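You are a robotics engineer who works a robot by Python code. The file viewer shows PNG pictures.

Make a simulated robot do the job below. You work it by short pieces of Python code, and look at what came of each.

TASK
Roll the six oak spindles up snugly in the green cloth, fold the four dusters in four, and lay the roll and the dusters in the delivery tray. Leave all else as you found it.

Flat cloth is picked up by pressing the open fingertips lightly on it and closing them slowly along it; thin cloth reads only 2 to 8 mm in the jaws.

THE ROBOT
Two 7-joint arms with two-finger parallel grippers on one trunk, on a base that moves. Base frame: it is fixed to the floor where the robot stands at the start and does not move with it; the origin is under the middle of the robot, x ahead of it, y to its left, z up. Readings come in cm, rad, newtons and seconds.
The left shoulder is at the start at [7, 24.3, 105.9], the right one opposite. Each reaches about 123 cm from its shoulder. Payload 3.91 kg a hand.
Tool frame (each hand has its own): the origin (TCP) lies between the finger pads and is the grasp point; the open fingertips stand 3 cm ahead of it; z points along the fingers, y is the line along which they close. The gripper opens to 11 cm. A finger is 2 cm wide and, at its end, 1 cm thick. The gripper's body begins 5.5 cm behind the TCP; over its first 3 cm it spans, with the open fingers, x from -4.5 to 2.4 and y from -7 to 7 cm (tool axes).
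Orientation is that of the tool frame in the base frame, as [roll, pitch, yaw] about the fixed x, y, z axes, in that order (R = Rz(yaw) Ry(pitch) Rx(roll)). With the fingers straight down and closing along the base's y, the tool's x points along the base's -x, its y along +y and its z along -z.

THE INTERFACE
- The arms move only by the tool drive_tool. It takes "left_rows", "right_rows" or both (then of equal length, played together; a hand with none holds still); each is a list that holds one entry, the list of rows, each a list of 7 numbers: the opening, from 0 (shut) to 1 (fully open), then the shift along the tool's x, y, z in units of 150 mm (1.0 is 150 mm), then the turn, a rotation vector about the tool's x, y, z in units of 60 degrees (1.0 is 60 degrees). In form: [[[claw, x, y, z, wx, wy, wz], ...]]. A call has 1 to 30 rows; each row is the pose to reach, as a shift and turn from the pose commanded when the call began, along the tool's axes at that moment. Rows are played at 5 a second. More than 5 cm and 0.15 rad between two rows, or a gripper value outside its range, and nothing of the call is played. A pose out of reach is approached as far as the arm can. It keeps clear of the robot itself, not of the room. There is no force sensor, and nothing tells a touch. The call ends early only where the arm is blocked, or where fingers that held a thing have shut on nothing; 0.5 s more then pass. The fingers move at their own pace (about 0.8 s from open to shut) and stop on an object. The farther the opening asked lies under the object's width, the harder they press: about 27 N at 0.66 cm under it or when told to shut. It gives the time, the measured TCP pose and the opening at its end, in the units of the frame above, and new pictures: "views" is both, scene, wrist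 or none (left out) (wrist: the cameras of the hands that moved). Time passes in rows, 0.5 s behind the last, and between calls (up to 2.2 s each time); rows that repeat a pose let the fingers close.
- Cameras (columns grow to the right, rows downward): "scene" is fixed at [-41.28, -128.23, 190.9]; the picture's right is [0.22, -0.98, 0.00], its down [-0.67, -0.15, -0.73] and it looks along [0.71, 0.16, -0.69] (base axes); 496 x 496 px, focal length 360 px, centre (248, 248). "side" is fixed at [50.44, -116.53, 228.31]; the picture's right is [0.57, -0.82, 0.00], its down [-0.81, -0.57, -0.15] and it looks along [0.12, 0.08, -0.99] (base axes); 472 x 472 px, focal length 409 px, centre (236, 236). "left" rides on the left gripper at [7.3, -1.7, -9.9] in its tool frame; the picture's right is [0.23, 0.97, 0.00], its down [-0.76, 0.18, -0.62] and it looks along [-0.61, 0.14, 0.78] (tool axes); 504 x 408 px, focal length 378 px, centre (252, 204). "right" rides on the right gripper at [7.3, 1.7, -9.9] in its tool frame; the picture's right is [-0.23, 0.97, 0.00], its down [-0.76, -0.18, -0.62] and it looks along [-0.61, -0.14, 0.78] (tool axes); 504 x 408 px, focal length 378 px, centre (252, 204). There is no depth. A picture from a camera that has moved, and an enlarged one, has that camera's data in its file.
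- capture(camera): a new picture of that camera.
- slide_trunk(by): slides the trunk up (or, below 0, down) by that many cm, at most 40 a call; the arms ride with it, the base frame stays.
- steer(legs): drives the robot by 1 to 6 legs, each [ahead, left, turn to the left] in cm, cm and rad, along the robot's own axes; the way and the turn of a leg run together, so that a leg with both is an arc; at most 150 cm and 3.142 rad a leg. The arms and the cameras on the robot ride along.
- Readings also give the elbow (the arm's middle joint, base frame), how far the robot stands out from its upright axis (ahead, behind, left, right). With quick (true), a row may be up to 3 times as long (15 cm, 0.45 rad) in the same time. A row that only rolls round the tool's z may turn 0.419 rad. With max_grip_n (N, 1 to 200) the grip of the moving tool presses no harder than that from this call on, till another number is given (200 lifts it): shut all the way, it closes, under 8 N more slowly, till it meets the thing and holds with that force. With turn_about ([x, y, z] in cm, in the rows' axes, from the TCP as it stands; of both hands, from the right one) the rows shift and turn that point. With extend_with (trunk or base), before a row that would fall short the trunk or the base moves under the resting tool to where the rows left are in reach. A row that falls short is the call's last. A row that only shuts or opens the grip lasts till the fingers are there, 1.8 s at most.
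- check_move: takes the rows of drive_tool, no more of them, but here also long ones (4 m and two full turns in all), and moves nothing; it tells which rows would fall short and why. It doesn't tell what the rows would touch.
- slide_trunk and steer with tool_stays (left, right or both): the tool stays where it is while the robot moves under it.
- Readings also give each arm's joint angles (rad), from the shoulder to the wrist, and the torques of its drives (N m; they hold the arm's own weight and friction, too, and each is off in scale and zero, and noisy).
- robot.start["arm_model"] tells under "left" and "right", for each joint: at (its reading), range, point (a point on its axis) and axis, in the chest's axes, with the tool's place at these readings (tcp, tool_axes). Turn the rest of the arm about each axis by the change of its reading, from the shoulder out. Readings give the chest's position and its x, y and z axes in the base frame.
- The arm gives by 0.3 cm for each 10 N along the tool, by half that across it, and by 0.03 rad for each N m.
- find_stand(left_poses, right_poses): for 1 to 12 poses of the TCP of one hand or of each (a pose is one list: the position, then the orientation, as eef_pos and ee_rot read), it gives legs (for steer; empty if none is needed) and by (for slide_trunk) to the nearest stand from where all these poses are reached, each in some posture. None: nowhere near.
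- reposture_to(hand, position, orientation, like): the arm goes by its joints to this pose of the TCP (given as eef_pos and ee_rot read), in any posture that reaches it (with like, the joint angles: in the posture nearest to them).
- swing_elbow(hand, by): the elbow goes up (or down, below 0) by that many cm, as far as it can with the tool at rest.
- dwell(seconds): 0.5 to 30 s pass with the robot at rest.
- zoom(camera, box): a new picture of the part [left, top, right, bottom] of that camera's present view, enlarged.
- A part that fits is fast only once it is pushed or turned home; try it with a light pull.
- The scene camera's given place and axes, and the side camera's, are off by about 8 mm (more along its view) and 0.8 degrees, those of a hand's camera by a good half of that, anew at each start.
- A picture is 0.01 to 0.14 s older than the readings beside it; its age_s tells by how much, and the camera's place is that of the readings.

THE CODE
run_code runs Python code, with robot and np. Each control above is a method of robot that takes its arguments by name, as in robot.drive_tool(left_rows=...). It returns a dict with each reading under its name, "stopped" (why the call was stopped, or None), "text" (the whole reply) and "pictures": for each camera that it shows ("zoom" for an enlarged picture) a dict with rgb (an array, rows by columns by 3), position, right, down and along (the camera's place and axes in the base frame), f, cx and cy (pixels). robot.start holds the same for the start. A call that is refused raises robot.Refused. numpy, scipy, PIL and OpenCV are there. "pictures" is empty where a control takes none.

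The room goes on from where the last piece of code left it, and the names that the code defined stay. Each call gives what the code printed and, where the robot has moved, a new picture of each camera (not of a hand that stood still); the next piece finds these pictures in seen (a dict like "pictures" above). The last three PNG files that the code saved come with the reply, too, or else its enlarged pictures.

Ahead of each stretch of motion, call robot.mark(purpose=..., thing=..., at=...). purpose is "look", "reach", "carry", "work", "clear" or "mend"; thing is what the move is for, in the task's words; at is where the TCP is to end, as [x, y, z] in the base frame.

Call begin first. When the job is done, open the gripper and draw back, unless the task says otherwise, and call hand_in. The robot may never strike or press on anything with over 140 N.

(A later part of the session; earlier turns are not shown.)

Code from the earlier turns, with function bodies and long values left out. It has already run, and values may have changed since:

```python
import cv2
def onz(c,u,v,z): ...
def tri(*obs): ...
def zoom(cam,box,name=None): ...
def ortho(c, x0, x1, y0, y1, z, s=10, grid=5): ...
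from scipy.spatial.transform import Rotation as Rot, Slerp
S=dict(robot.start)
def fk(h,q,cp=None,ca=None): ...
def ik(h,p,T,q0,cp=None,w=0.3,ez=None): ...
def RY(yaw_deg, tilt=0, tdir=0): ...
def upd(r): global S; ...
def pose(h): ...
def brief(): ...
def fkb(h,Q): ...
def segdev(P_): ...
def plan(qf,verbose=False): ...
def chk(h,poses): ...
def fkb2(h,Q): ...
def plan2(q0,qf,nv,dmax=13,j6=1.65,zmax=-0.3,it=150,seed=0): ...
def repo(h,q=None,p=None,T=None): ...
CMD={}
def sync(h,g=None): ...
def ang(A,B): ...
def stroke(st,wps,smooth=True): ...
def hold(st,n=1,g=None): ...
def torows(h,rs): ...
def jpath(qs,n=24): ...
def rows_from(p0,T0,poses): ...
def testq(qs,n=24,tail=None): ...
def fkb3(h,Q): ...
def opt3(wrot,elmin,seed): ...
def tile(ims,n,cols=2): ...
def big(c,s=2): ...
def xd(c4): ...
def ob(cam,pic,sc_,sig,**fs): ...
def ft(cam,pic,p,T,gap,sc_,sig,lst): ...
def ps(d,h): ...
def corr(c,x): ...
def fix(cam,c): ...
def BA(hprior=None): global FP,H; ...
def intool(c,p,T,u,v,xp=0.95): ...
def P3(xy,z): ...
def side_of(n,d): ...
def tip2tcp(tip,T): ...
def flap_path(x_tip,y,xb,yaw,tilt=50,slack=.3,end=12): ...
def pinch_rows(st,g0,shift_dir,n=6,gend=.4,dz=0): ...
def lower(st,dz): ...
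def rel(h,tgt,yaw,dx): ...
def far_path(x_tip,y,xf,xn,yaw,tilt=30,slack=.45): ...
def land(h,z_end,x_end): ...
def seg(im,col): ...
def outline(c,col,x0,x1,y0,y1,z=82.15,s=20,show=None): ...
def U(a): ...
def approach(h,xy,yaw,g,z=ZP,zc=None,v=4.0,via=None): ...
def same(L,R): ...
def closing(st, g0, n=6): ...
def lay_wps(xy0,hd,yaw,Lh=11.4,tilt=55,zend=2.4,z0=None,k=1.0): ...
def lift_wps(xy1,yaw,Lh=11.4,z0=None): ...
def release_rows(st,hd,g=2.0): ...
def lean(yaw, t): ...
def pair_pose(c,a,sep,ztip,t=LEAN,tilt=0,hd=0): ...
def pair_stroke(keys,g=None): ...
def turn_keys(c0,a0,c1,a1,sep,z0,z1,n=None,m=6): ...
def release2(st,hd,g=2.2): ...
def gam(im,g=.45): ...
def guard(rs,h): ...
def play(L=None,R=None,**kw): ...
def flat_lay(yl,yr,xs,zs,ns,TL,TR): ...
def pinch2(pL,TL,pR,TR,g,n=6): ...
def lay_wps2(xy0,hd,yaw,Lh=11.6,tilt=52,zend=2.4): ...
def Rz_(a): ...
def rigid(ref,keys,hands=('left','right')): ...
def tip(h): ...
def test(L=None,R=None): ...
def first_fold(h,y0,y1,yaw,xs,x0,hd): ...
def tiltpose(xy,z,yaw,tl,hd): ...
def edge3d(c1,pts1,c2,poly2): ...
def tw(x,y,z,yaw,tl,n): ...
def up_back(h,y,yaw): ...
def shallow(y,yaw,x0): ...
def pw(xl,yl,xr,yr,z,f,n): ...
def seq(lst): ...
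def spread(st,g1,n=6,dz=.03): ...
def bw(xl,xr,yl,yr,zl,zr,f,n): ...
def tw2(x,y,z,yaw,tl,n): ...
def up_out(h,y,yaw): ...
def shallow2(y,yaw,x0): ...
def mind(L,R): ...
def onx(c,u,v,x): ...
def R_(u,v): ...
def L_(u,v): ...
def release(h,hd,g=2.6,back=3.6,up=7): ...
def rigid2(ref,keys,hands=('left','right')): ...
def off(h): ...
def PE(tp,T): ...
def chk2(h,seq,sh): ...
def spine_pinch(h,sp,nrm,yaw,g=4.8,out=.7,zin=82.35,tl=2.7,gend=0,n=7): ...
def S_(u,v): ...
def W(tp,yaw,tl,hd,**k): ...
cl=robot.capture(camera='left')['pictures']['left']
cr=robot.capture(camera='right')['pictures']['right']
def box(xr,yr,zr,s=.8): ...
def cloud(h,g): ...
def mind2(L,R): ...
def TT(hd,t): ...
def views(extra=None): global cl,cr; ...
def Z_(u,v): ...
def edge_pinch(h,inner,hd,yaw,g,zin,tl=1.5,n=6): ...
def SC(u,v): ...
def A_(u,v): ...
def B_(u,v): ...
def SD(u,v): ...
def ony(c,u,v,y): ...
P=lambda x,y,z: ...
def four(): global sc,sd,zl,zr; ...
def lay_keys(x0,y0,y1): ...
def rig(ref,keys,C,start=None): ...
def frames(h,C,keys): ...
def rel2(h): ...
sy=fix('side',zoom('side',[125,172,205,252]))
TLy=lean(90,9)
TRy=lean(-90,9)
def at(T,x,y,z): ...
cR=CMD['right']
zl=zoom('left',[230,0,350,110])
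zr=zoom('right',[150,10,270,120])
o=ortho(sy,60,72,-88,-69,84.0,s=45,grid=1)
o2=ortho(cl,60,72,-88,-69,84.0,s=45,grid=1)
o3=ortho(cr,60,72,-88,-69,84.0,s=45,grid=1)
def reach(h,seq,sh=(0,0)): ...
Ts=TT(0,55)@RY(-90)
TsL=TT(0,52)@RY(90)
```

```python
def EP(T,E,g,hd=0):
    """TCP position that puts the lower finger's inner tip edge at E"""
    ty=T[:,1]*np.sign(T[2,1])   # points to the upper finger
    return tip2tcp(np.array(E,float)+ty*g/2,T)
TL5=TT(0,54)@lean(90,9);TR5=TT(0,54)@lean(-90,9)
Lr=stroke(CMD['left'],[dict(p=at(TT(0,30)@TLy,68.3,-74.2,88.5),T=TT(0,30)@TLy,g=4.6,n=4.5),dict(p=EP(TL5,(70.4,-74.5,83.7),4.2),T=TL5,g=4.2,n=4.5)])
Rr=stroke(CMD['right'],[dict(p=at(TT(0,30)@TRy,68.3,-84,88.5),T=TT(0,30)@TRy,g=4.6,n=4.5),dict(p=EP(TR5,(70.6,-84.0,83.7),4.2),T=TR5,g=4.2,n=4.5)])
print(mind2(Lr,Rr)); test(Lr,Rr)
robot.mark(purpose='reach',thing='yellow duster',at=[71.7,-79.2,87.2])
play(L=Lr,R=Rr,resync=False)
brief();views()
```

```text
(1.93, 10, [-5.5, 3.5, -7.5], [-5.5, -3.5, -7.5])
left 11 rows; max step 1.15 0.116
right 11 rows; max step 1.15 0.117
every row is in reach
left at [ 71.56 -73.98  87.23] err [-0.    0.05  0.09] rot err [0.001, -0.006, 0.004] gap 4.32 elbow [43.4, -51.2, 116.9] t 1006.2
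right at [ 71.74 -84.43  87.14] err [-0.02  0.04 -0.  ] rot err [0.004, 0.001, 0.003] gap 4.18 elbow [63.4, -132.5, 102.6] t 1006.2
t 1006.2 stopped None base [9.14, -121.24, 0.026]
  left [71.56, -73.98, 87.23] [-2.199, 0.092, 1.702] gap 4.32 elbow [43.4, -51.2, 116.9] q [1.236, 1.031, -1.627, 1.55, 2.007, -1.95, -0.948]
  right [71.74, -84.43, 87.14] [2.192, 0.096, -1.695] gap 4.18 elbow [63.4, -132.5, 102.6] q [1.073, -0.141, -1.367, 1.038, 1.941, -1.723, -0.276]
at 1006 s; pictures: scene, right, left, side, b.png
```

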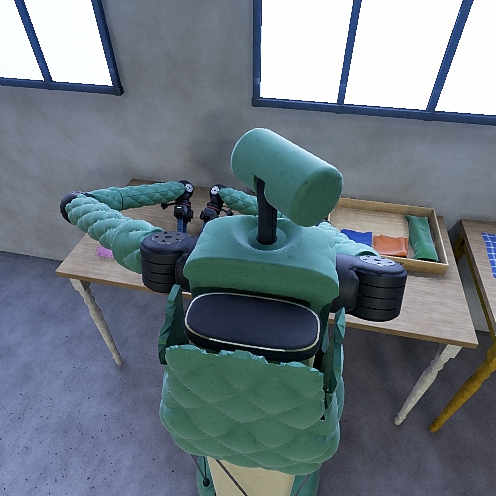

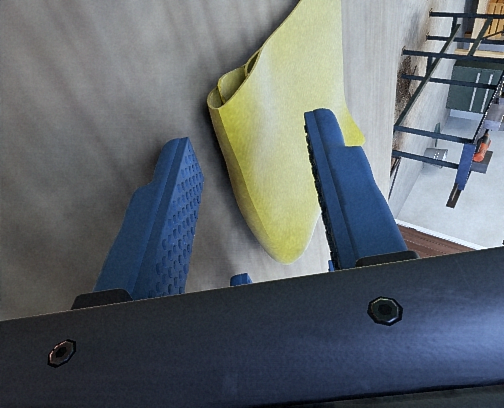

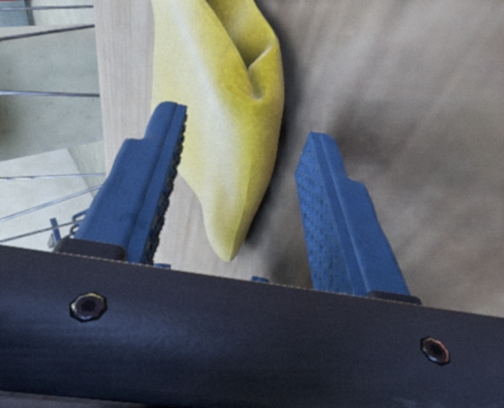

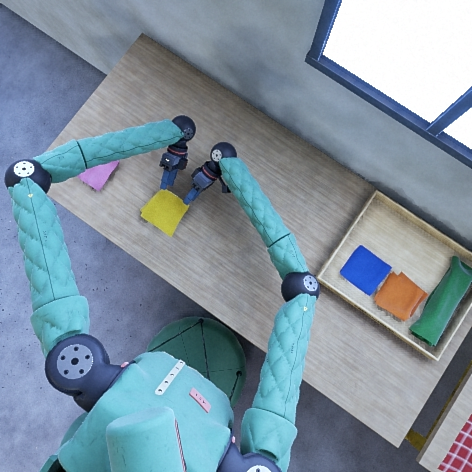

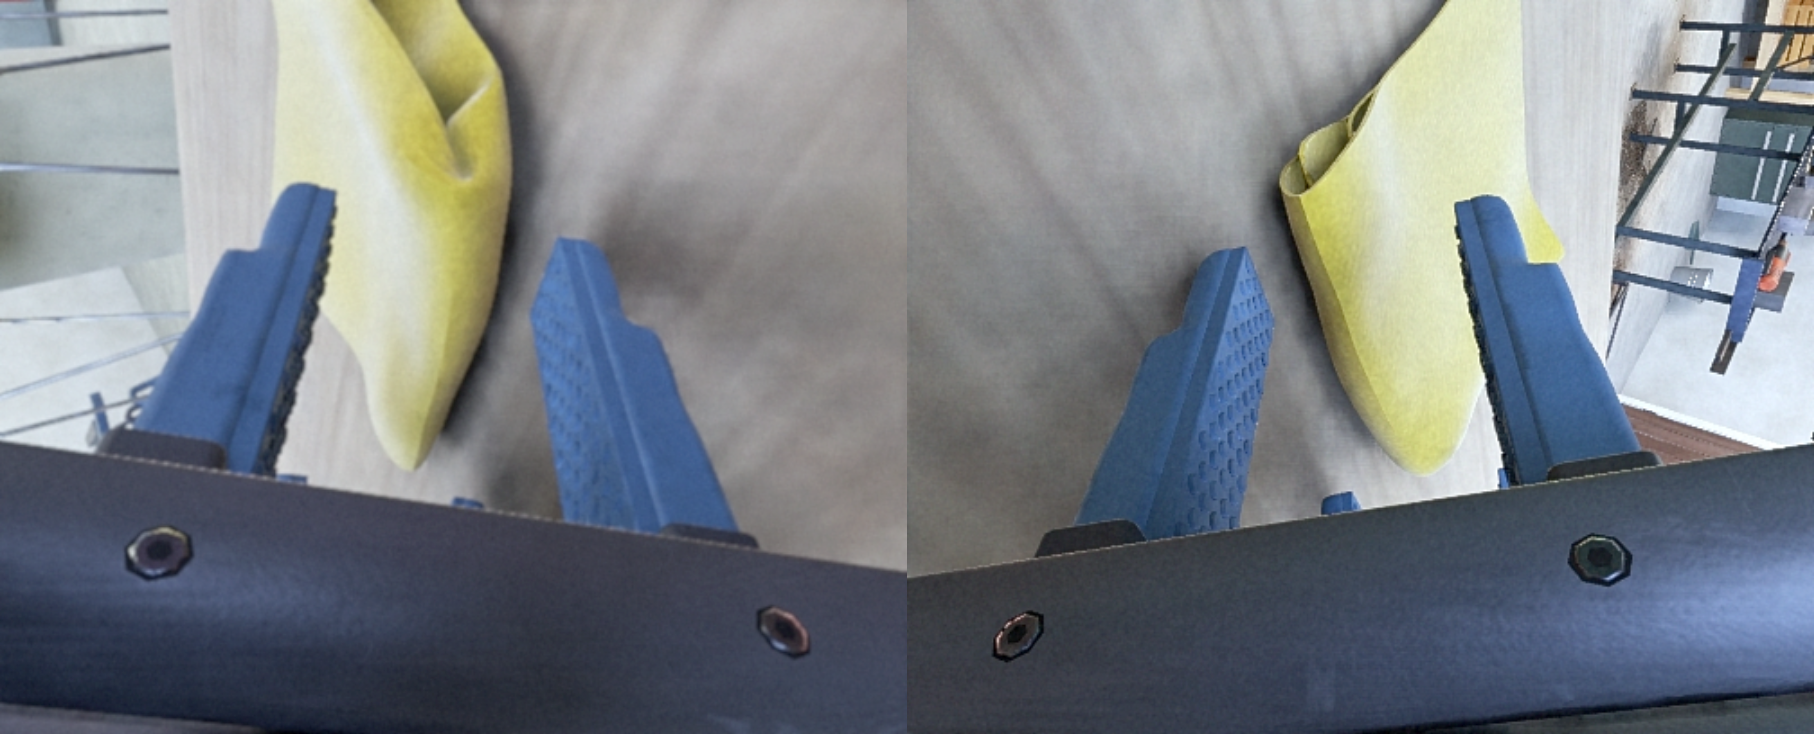

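```python
for (u,v) in [(500,75),(511,150),(506,230),(492,310),(465,380),(440,440)]:
    print('L',u,v,[onz(cl,*L_(u,v),z).round(1).tolist()[:2] for z in (83.5,82.75,82.1)])
for (u,v) in [(1281,185),(1295,240),(1315,320),(1340,390),(1375,445)]:
    print('R',u,v,[onz(cr,*R_(u,v),z).round(1).tolist()[:2] for z in (83.5,82.75,82.1)])
print('open end profile',[ony(cr,*R_(u,v),-85.05).round(1).tolist() for u,v in [(1281,180),(1290,195),(1312,180),(1350,135),(1300,150),(1320,127)]])
print('corner',tri((cl,*L_(465,180)),(cr,*R_(1425,474))))
```

```text
L 500 75 [[66.9, -71.6], [66.2, -72.1], [65.5, -72.5]]
L 511 150 [[67.9, -72.8], [67.2, -73.4], [66.6, -73.8]]
L 506 230 [[68.6, -74.5], [67.9, -75.2], [67.4, -75.8]]
L 492 310 [[69.0, -76.7], [68.4, -77.6], [67.9, -78.3]]
L 465 380 [[69.0, -79.6], [68.4, -80.6], [67.8, -81.5]]
L 440 440 [[68.9, -82.7], [68.3, -84.0], [67.7, -85.1]]
R 1281 185 [[69.0, -85.5], [68.4, -84.9], [67.8, -84.5]]
R 1295 240 [[69.2, -84.1], [68.5, -83.5], [68.0, -82.9]]
R 1315 320 [[69.5, -81.8], [68.9, -80.9], [68.3, -80.2]]
R 1340 390 [[69.5, -79.0], [68.9, -78.0], [68.4, -77.0]]
R 1375 445 [[69.0, -75.6], [68.3, -74.3], [67.8, -73.1]]
open end profile [[68.3, -85.0, 82.8], [68.7, -85.0, 83.4], [68.1, -85.0, 83.5], [66.2, -85.0, 83.3], [67.1, -85.0, 82.4], [66.1, -85.0, 82.3]]
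corner (array([ 68.07, -73.34,  84.59]), [0.1, 0.1])
at 1006 s; pictures: none, as the robot has not moved
```

```python
robot.mark(purpose='reach',thing='yellow duster',at=EP(TL5,(66.9,-74.2,82.8),4.2).round(1).tolist())
pg=EP(TL5,(66.9,-74.2,82.8),4.2)
Lr=stroke(CMD['left'],[dict(p=EP(TL5,(69.0,-74.2,82.8),4.2),n=2),dict(p=pg,n=3)])
Lr+=[(pg+np.array([0,0,-.1])*i,TL5,g) for i,g in enumerate((3.4,2.6,1.8,1.0,0))]
Lr+=hold(Lr[-1],2)
print(mind2(Lr,hold(CMD['right'],len(Lr))))
play(L=Lr,resync=False)
views()
```

```text
(2.0, 0, [-5.5, -0.4, -7.5], [-5.5, 0.4, -7.5])
left at [ 68.09 -73.74  85.88] err [ 0.03 -0.01  0.04] rot err [-0.001, 0.003, 0.001] gap 0.35 elbow [41.7, -50.0, 118.0] t 1009.7
at 1010 s; pictures: scene, left, side, b.png
```

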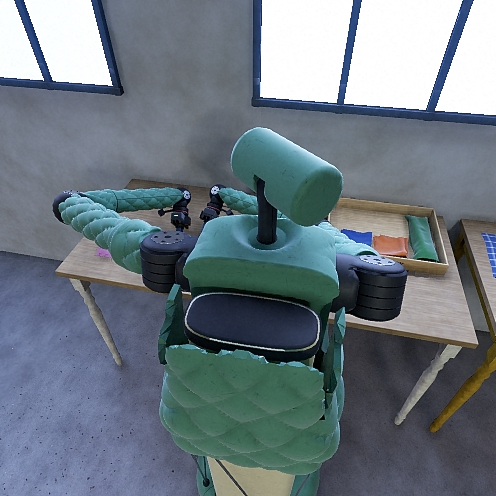

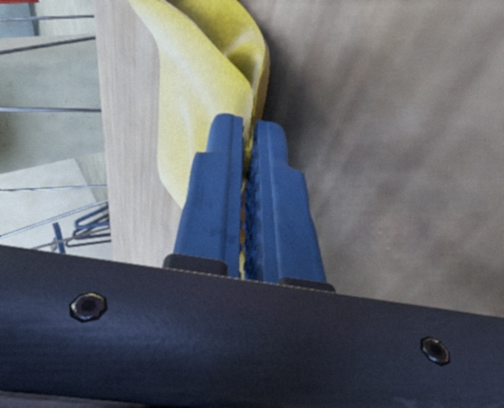

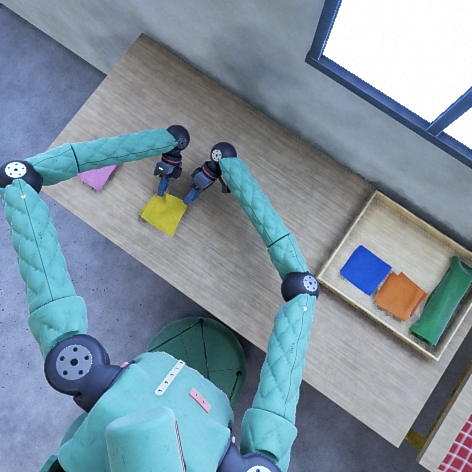

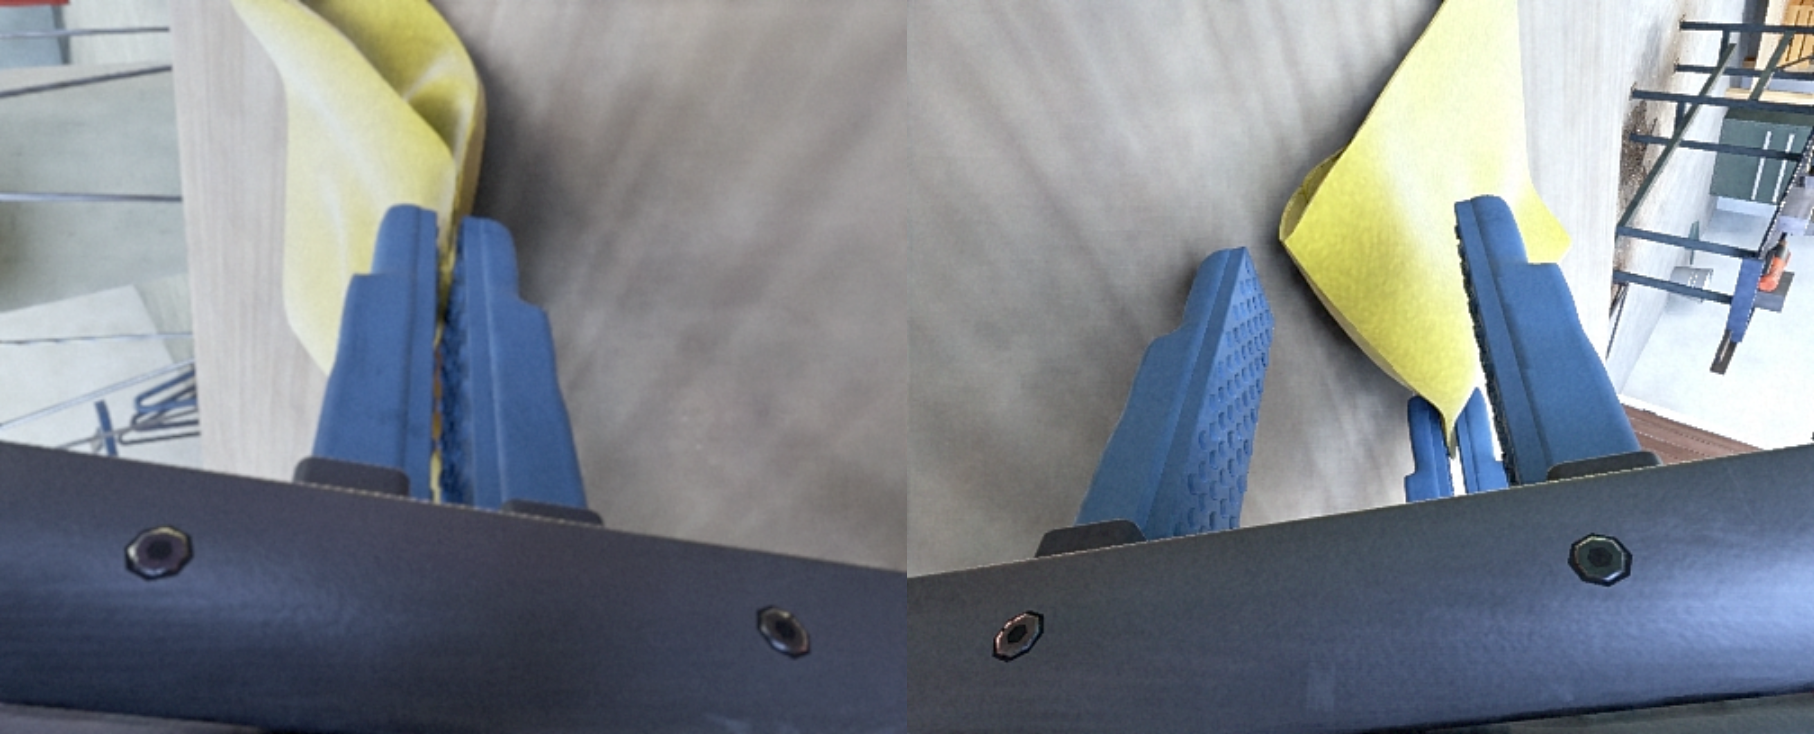

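```python
tl=tip('left');Rx=lambda d:Rot.from_rotvec([np.radians(d),0,0]).as_matrix()
T2=Rx(-9)@TL5
Lr=stroke(CMD['left'],[dict(p=tip2tcp(tl+[-.3,0,3.6],T2),T=T2,n=5)])
print(mind2(Lr,hold(CMD['right'],len(Lr))))
robot.mark(purpose='work',thing='yellow duster',at=Lr[-1][0].round(1).tolist())
play(L=Lr,resync=False)
zr=zoom('right',[170,40,330,200])
views([gam(cv2.resize(zr['rgb'],None,fx=1.6,fy=1.6),1.1)])
```

```text
(2.82, 0, [-5.5, 3.5, -10.6], [-5.5, -1.9, -7.5])
left at [ 67.76 -73.48  89.39] err [-0.   -0.02  0.04] rot err [0.004, -0.002, 0.001] gap 0.35 elbow [40.1, -48.9, 119.1] t 1011.4
at 1012 s; pictures: scene, left, side, b.png
```

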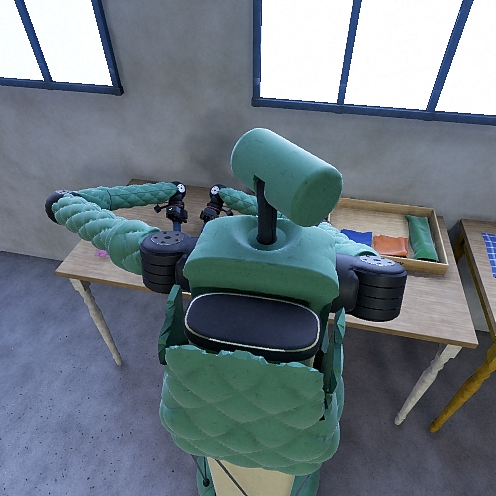

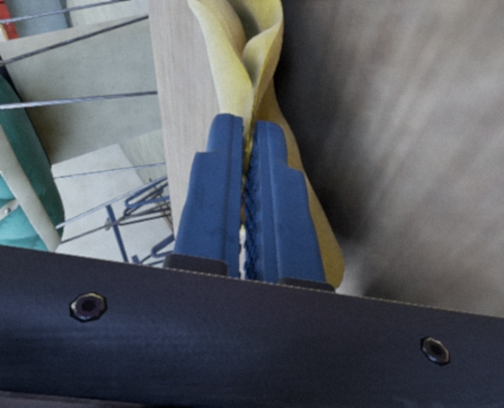

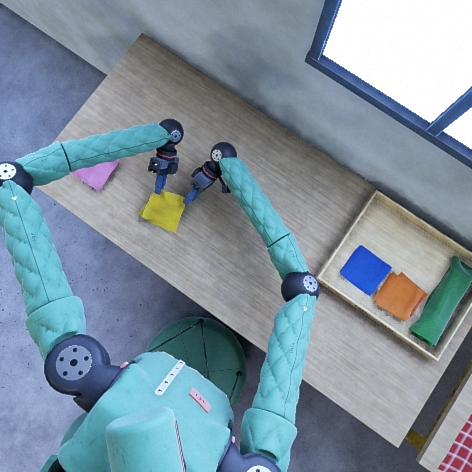

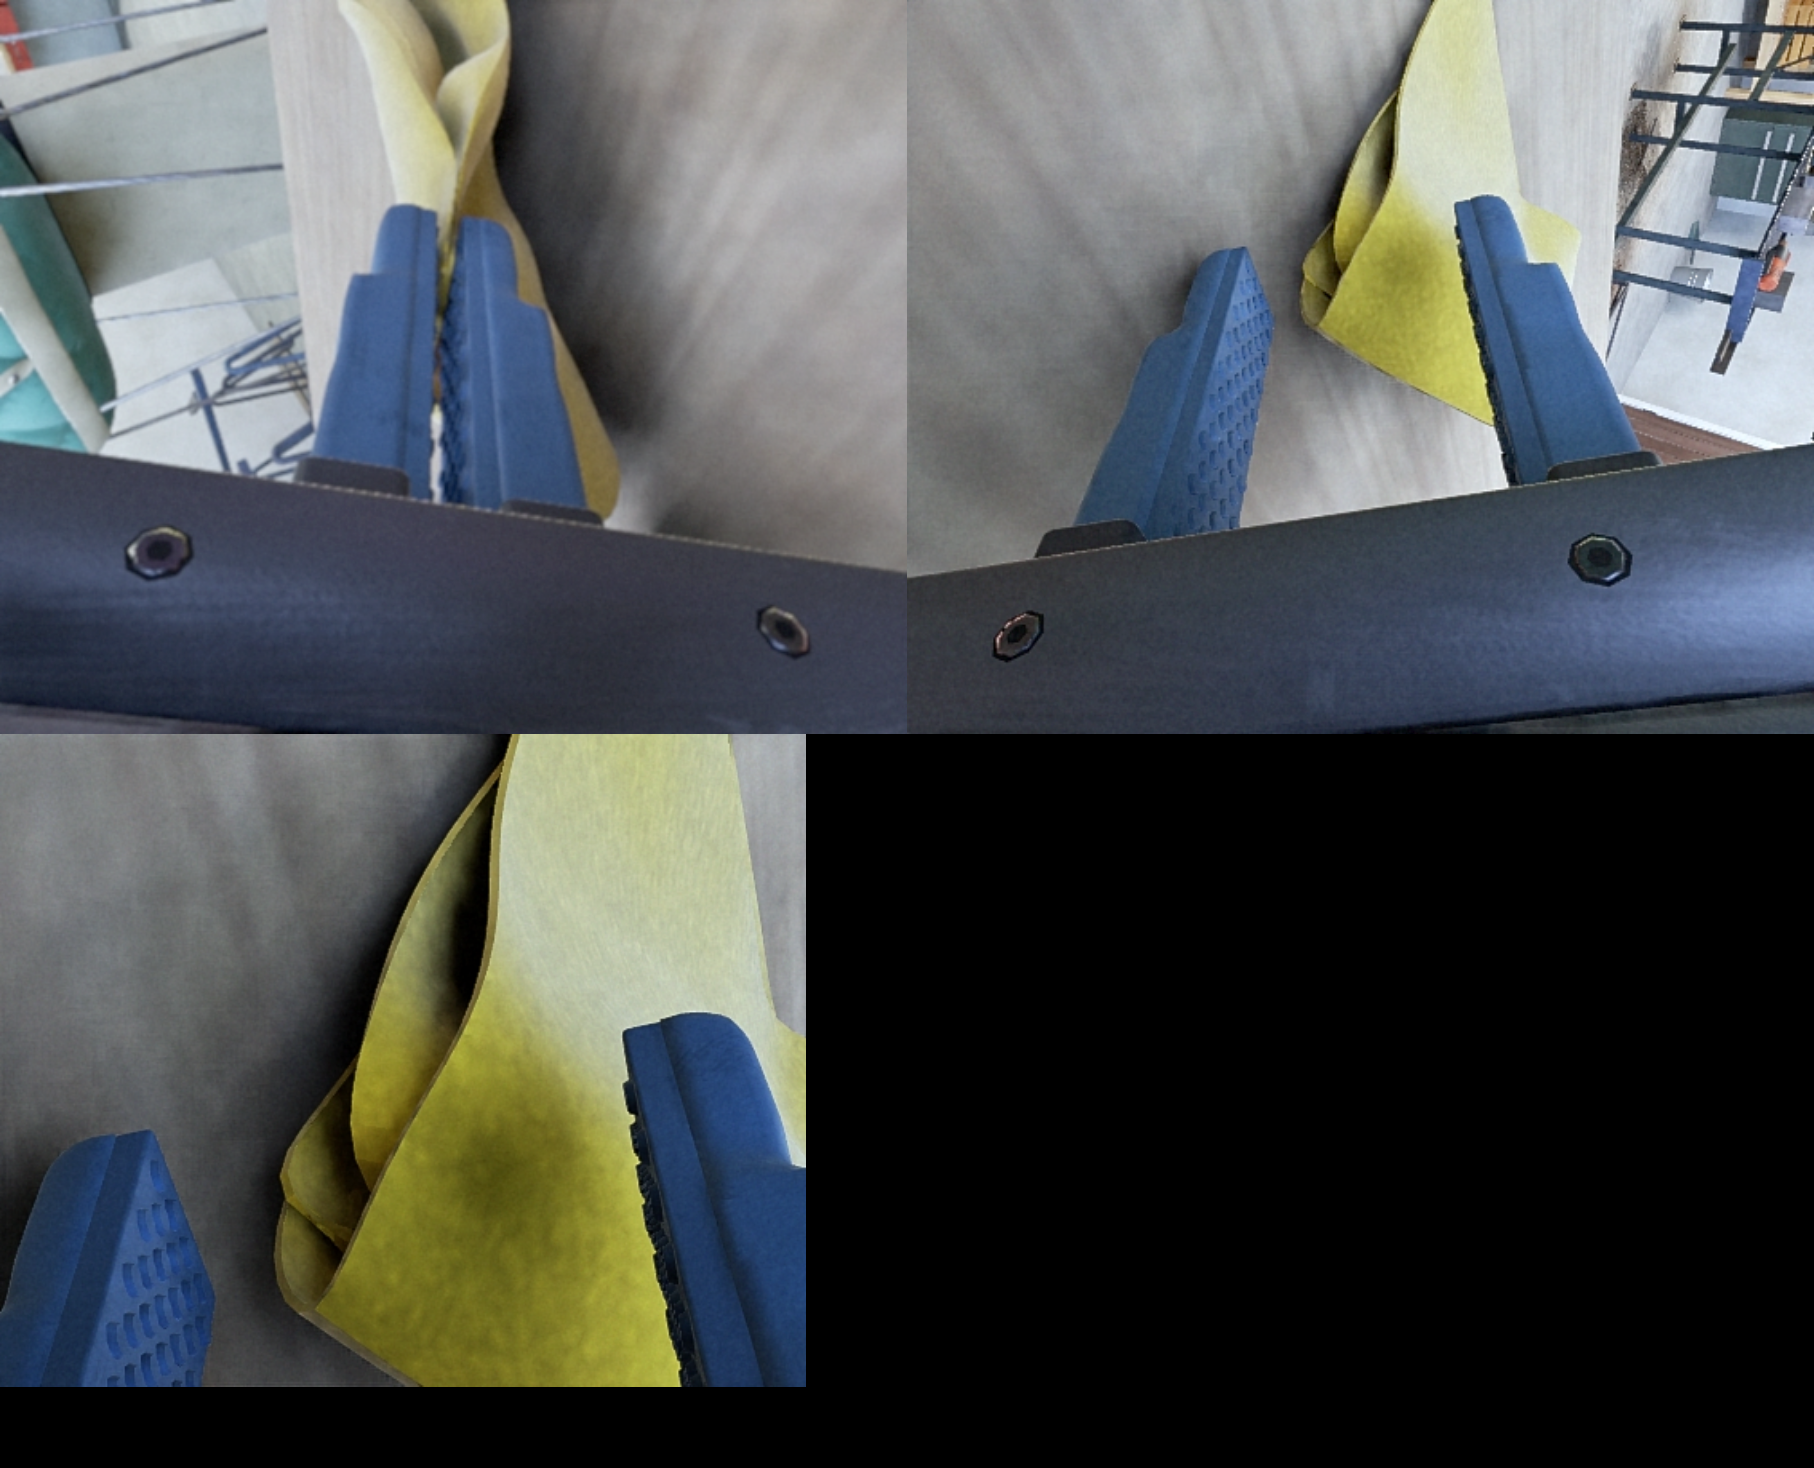

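```python
sy2=fix('side',zoom('side',[125,165,205,245]))
print('open end',tri((cr,*R_(1320,327)),(cl,*L_(606,521))))
p=tri((cr,*R_(1320,327)),(cl,*L_(606,521)))[0]
print('profile',[ony(cr,*R_(u,v),p[1]).round(1).tolist() for u,v in [(1302,300),(1304,265),(1335,215),(1333,295),(1350,270),(1390,185)]])
for (u,v) in [(500,100),(510,200),(540,290),(575,370),(605,440),(620,490)]:
    print('L',u,v,[onz(cl,*L_(u,v),z).round(1).tolist()[:2] for z in (83.5,82.75,82.1)])
tile([ortho(sy2,52,76,-90,-68,83.5,s=32,grid=2)],'a.png',cols=1)
```

```text
open end (array([ 70.06, -82.4 ,  84.34]), [0.02, 0.02])
profile [[69.5, -82.4, 83.3], [68.3, -82.4, 82.5], [66.2, -82.4, 82.1], [69.0, -82.4, 84.0], [68.1, -82.4, 83.8], [64.6, -82.4, 82.8]]
L 500 100 [[61.1, -73.9], [60.2, -74.6], [59.5, -75.1]]
L 510 200 [[62.3, -76.4], [61.5, -77.2], [60.8, -78.0]]
L 540 290 [[64.3, -78.2], [63.6, -79.2], [63.1, -80.0]]
L 575 370 [[66.5, -79.6], [66.0, -80.7], [65.5, -81.6]]
L 605 440 [[68.4, -80.8], [68.0, -82.0], [67.7, -83.0]]
L 620 490 [[69.6, -82.0], [69.3, -83.3], [69.0, -84.3]]
at 1012 s; pictures: a.png
```

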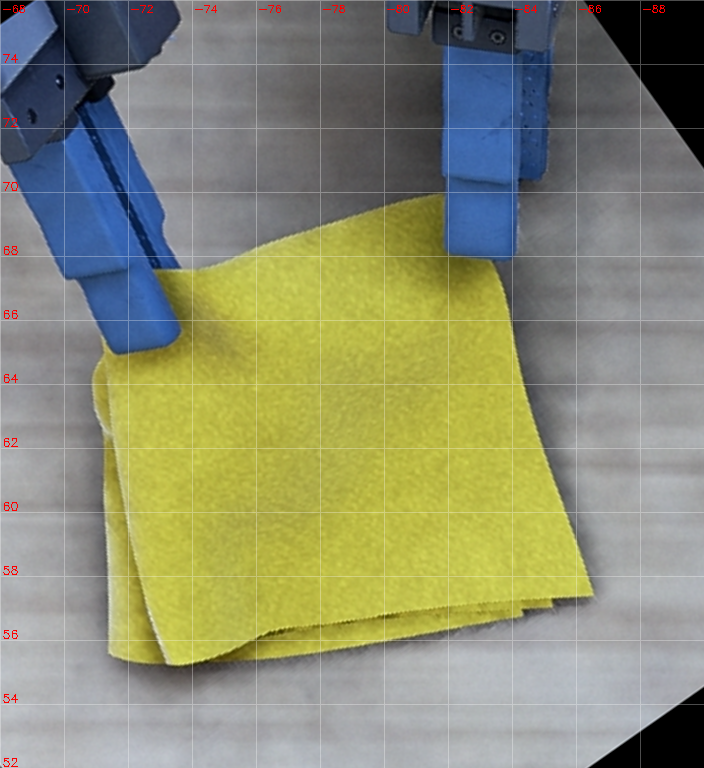

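```python
tl=tip('left');TLc=CMD['left'][1]
for dyl in (0,10):
  for lam,yaw in [(9,0),(15,0),(20,0),(25,0),(15,-8),(20,8),(28,8)]:
    T=Rz_(yaw)@TT(0,54)@lean(-90,lam);TLn=Rz_(dyl)@TLc
    seqR=[(EP(T,E,g),T,g) for E,g in [((70.8,-82.2,82.9),4.6),((68.8,-81.3,82.9),4.6),((66.9,-80.5,82.9),4.6)]]
    seqR.append((seqR[-1][0],T,0))
    try: guard(seqR,'right');gd='ok'
    except RuntimeError as e: gd=str(e)
    low=min((p+cloud('right',g)@T.T)[:,2].min() for p,T,g in seqR)
    print(dyl,lam,yaw,mind2([(tip2tcp(tl,TLn),TLn,0)]*4,seqR),gd,round(low,2))
```

```text
0 9 0 (0.39, 2, [-5.5, 0.4, -7.5], [-5.5, 2.7, -9.1]) ok 81.96
0 15 0 (0.98, 3, [-5.5, 3.5, -7.5], [-5.5, -0.4, -9.1]) ok 81.9
0 20 0 (1.96, 3, [-5.5, 3.5, -7.5], [-5.5, -0.4, -8.3]) ok 81.85
0 25 0 (2.91, 3, [-5.5, 3.5, -7.5], [-5.5, -0.4, -7.5]) ok 81.8
0 15 -8 (2.1, 3, [-5.5, 3.5, -7.5], [-5.5, -0.4, -8.3]) ok 81.9
0 20 8 (0.85, 2, [-5.5, 3.5, -7.5], [-5.5, -0.4, -9.1]) ok 81.85
0 28 8 (2.41, 2, [-5.5, 3.5, -7.5], [-5.5, -0.4, -8.3]) right row 0: table 82.8 81.9 81.77
10 9 0 (1.75, 2, [-5.5, 3.5, -7.5], [-5.5, -1.2, -9.9]) ok 81.96
10 15 0 (2.98, 3, [-5.5, 3.5, -7.5], [-5.5, -1.2, -8.3]) ok 81.9
10 20 0 (3.95, 2, [-5.5, 3.5, -7.5], [-5.5, -1.2, -7.5]) ok 81.85
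10 25 0 (4.72, 2, [-1.0, 0.4, 3.0], [-1.0, 2.3, 3.0]) ok 81.8
10 15 -8 (3.82, 3, [-5.5, -0.4, -7.5], [-5.5, 3.5, -7.5]) ok 81.9
10 20 8 (2.74, 2, [-5.5, 3.5, -7.5], [-5.5, -1.2, -9.1]) ok 81.85
10 28 8 (4.3, 2, [-5.5, 3.5, -7.5], [-5.5, -1.2, -7.5]) right row 0: table 82.8 81.9 81.77
at 1012 s; pictures: none, as the robot has not moved
```

```python
TR6=TT(0,54)@lean(-90,22)
Rr=stroke(CMD['right'],[dict(p=EP(TR6,(71.0,-81.6,83.3),5.4),T=TR6,g=5.4,n=3),dict(p=EP(TR6,(69.3,-81.1,83.0),5.4),n=2),dict(p=EP(TR6,(66.9,-80.5,83.0),5.4),n=4)])
print(mind2(hold(CMD['left'],len(Rr)),Rr)); test(R=Rr)
robot.mark(purpose='reach',thing='yellow duster',at=Rr[-1][0].round(1).tolist())
play(R=Rr,resync=False)
zr=zoom('right',[170,40,330,200])
views([gam(cv2.resize(zr['rgb'],None,fx=1.6,fy=1.6),1.1)])
```

```text
(2.29, 8, [-5.5, 3.5, -7.5], [-5.5, -0.4, -7.5])
right 11 rows; max step 0.83 0.076
every row is in reach
right at [ 67.49 -81.65  86.85] err [-0.07 -0.03  0.03] rot err [0.004, 0.003, 0.005] gap 5.39 elbow [61.5, -135.5, 98.4] t 1014.2
at 1014 s; pictures: scene, right, side, b.png
```

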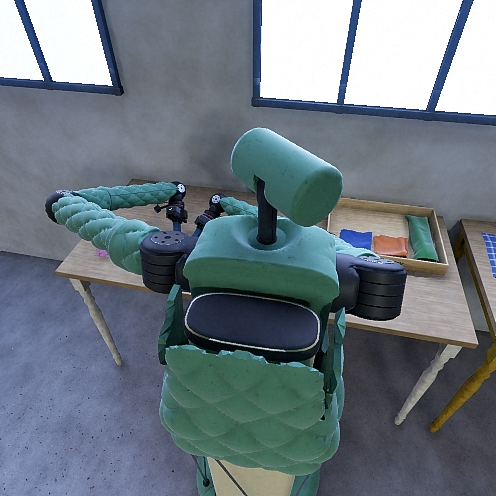

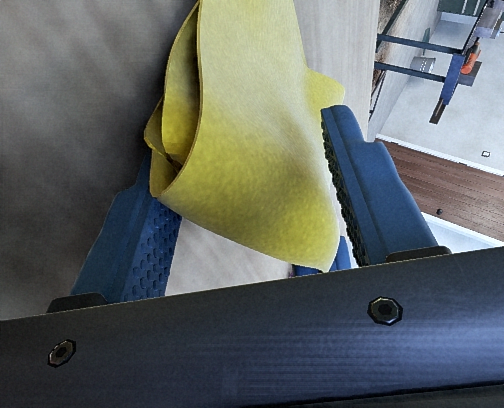

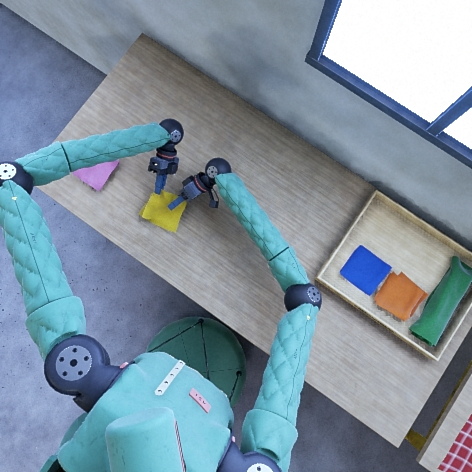

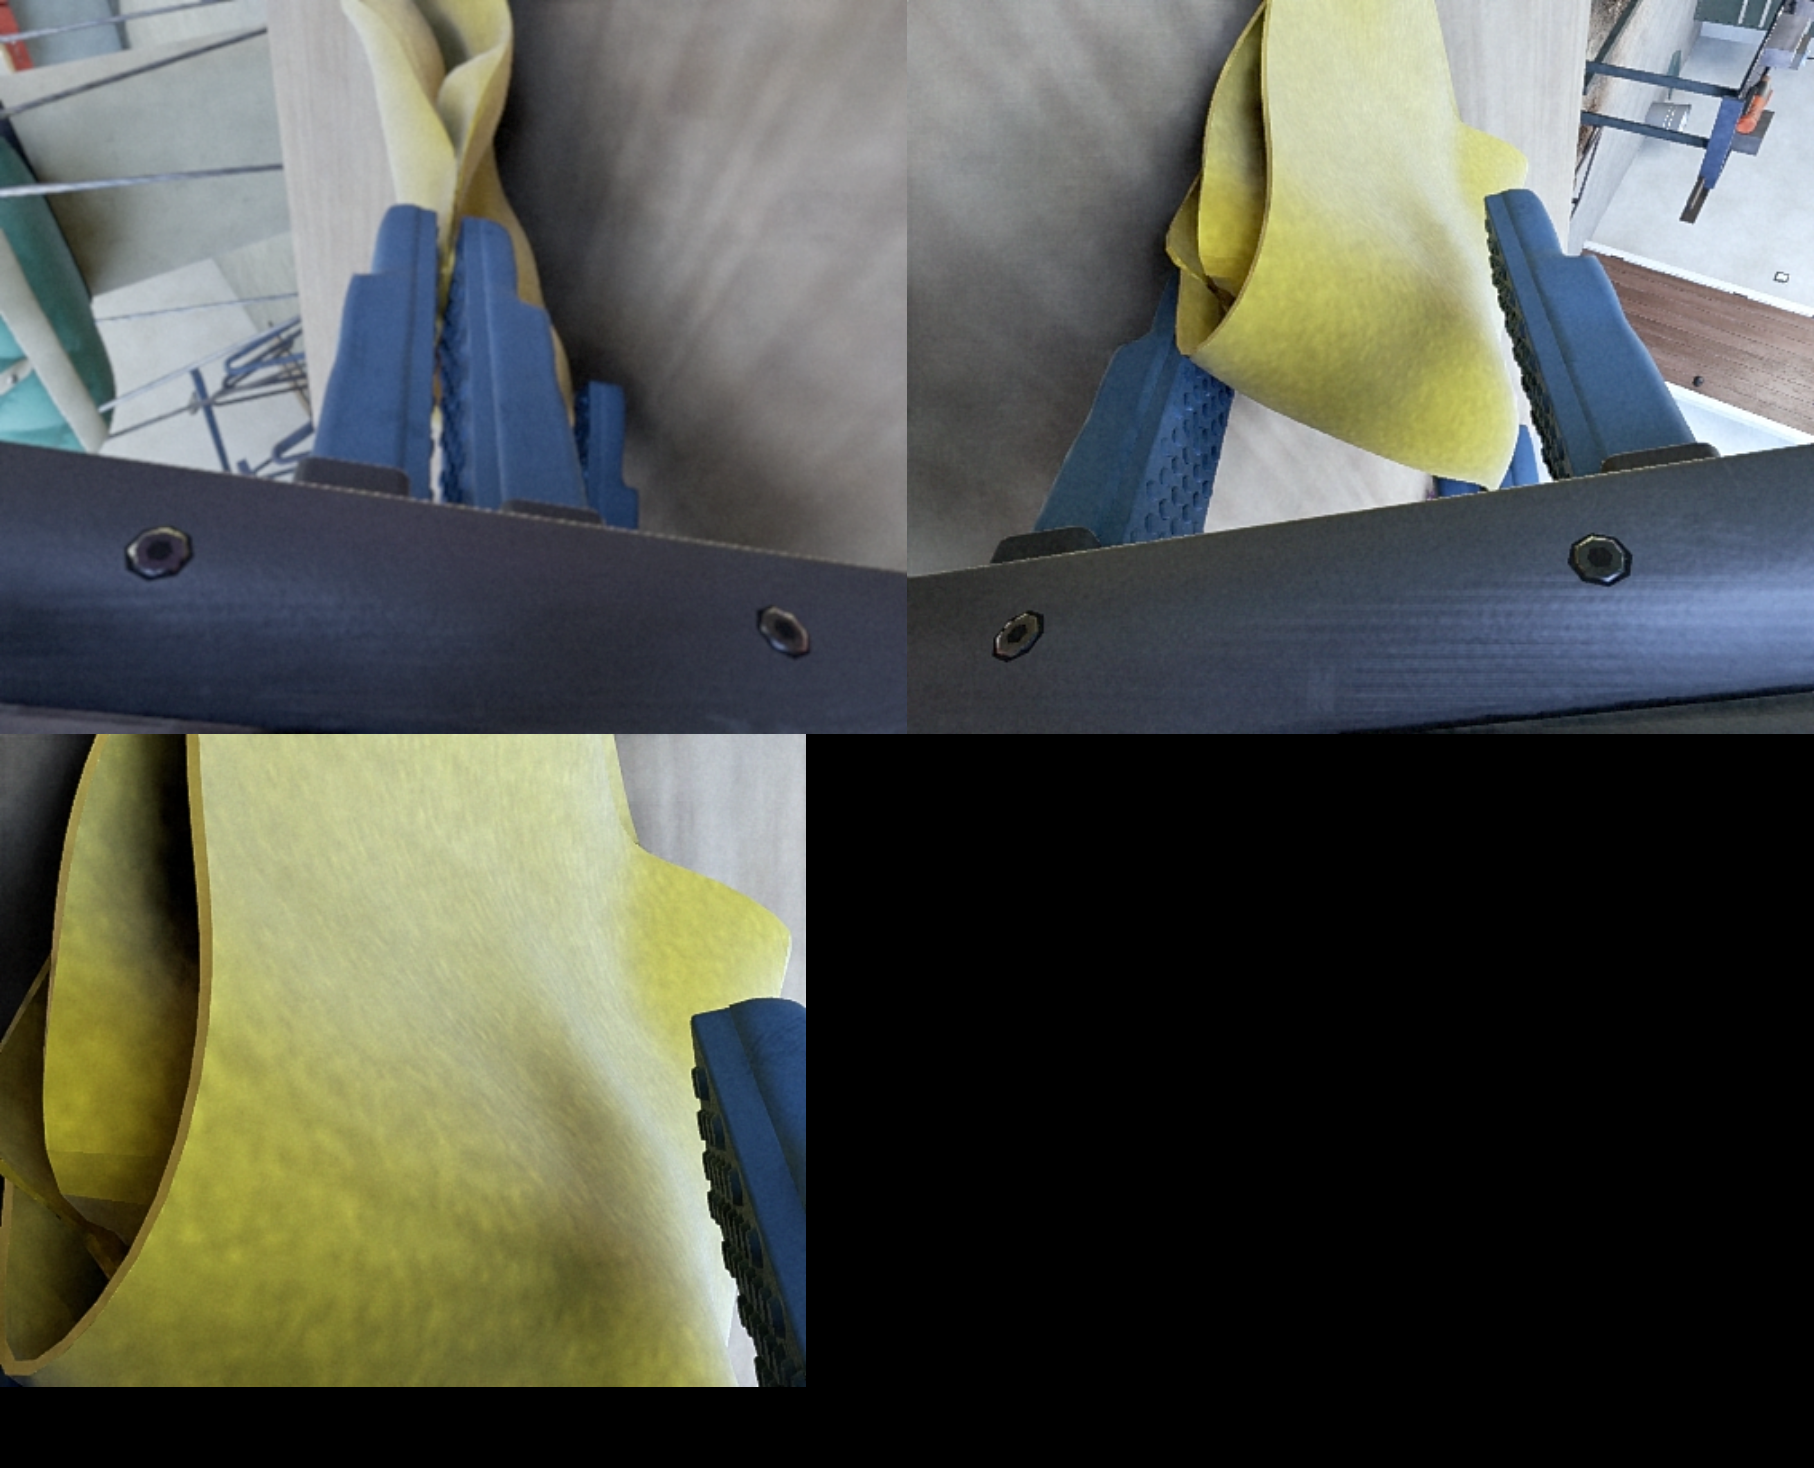

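```python
p0=CMD['right'][0]
Rr=[(p0+np.array([.08,0,-.08])*i,TR6,g) for i,g in enumerate((4.5,3.6,2.7,1.8,.9,0))]
Rr+=hold(Rr[-1],2)
robot.mark(purpose='reach',thing='yellow duster',at=Rr[-1][0].round(1).tolist())
play(R=Rr,resync=False)
zr=zoom('right',[170,40,330,200]);sy2=fix('side',zoom('side',[125,165,205,245]))
views([gam(cv2.resize(zr['rgb'],None,fx=1.5,fy=1.5),1.1),ortho(sy2,52,76,-90,-68,85,s=30,grid=2)])
print(tip('left'),tip('right'))
```

```text
right at [ 67.9  -81.68  86.41] err [-0.06 -0.06 -0.01] rot err [0.001, 0.001, 0.004] gap 0.58 elbow [61.5, -135.3, 98.3] t 1016.7
[ 65.37 -74.2   87.7 ] [ 65.71 -80.5   84.78]
at 1017 s; pictures: scene, right, side, b.png
```

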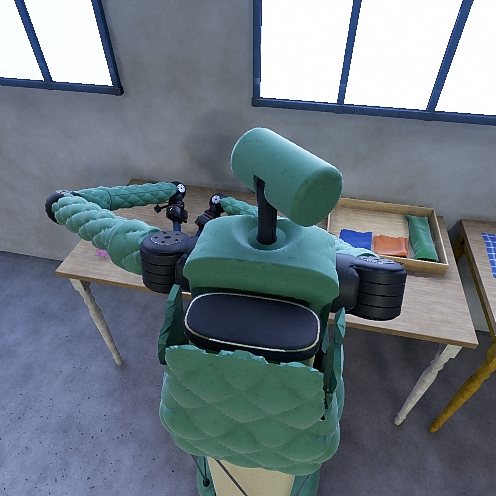

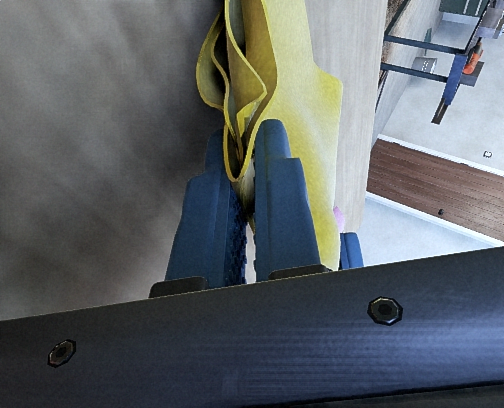

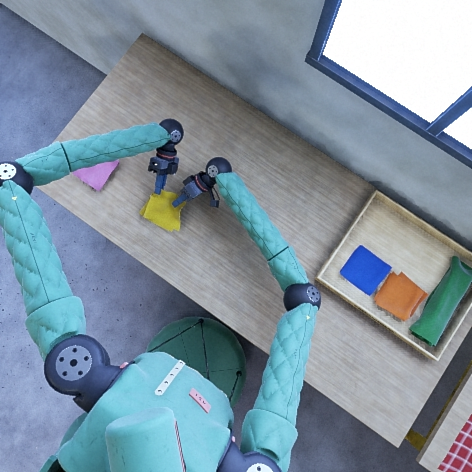

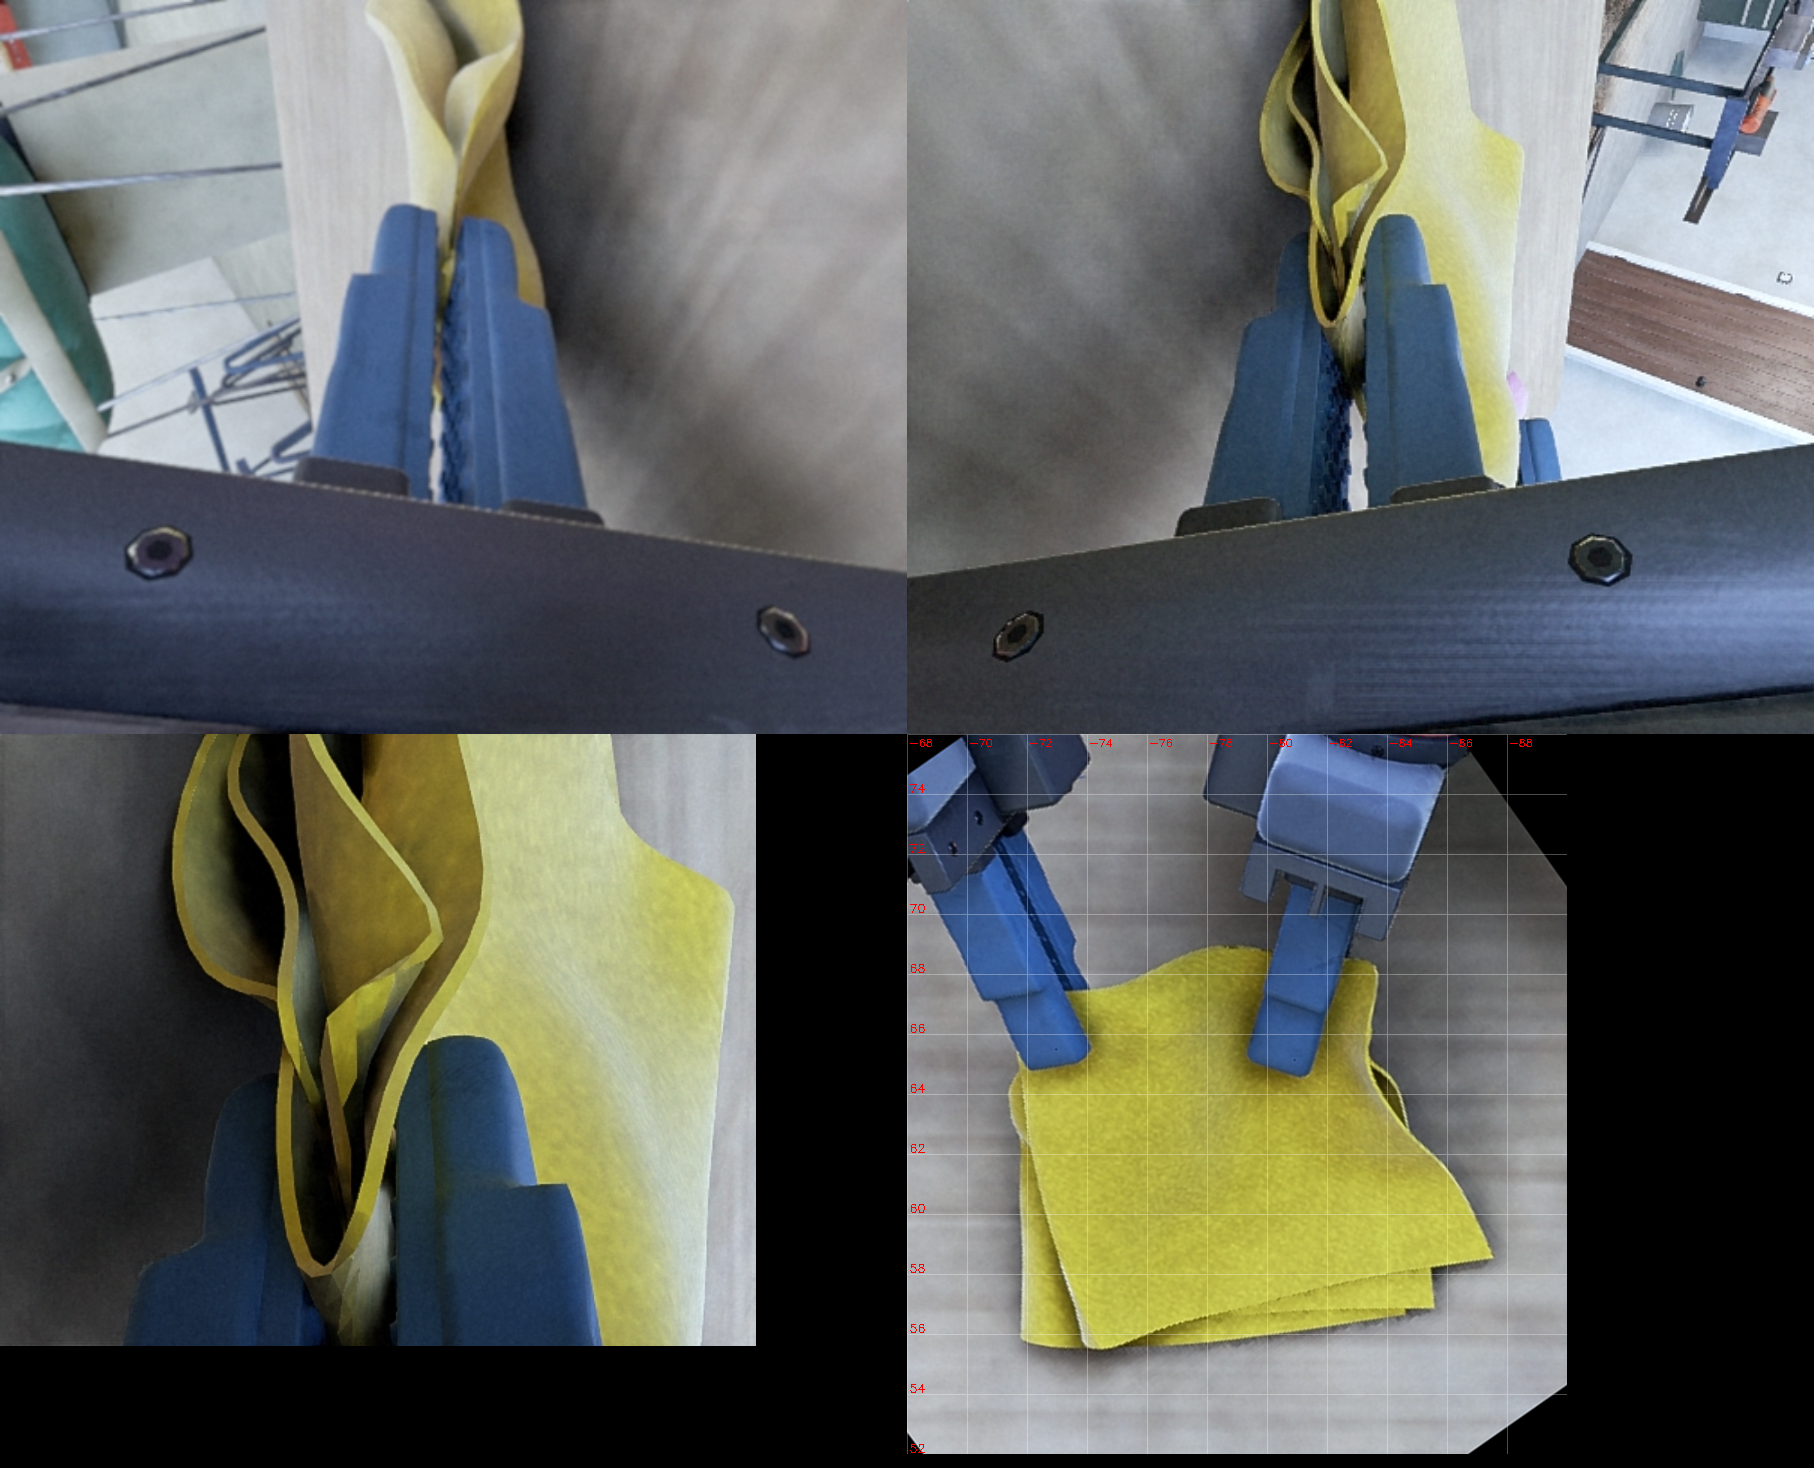

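```python
TLh=lean(90,12);TRh=lean(-90,20)
# pair frame: origin midway between the tips (left tip +.45 up, right tip -.45), hanging plane vertical
PAIR={'left':(np.array([0,3.55,.45]),TLh),'right':(np.array([0,-3.55,-.45]),TRh)}
def pair(keys):
    out=[]
    for h in ('left','right'):
        wp=[]
        for xyz,dy,tl_,hd,n in keys:
            M=TT(hd,tl_)@Rz_(dy);T=M@PAIR[h][1]
            wp.append(dict(p=tip2tcp(np.array(xyz,float)+M@PAIR[h][0],T),T=T,n=n))
        out.append(stroke(CMD[h],wp))
    return out
Lr,Rr=pair([((65.3,-77.4,88.4),0,46,0,4),((64.5,-77.4,93),0,26,0,4),((66,-79,101.5),0,2,0,5)])
print(mind2(Lr,Rr)); test(Lr,Rr)
print([round(float(np.linalg.norm((a[0]+3*a[1][:,2])-(b[0]+3*b[1][:,2]))),2) for a,b in zip(Lr,Rr)])
print([round(float(np.linalg.norm((a[0]+.5*a[1][:,2])-(b[0]-.6*b[1][:,2]))),2) for a,b in zip([CMD['left']]+Lr,[CMD['right']]+Rr)])
robot.mark(purpose='carry',thing='yellow duster',at=[66,-79,104.5])
play(L=Lr,R=Rr,resync=False)
sy2=fix('side',zoom('side',[125,165,205,245]));sc=fix('scene',zoom('scene',[140,170,220,250]))
views([gam(cv2.resize(i['rgb'],None,fx=1.5,fy=1.5),.9) for i in (sy2,sc)])
```

```text
(2.34, 0, [-5.5, 3.5, -7.5], [-5.5, -0.4, -7.5])
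left 15 rows; max step 1.8 0.087
right 15 rows; max step 1.78 0.087
every row is in reach
[6.93, 6.9, 6.92, 7.01, 7.11, 7.16, 7.15, 7.16, 7.16, 7.16, 7.15, 7.15, 7.16, 7.16, 7.16]
[8.65, 8.64, 8.62, 8.65, 8.73, 8.82, 8.85, 8.85, 8.85, 8.85, 8.85, 8.85, 8.85, 8.85, 8.85, 8.85]
left at [ 66.15 -74.8  104.89] err [0.03 0.03 0.01] rot err [0.0, 0.001, -0.0] gap 0.32 elbow [24.7, -43.1, 126.1] t 1020.2
right at [ 66.12 -83.72 103.81] err [ 0.04 -0.14 -0.06] rot err [0.005, 0.003, 0.004] gap 0.55 elbow [69.5, -140.5, 115.9] t 1020.2
at 1021 s; pictures: scene, right, left, side, b.png
```

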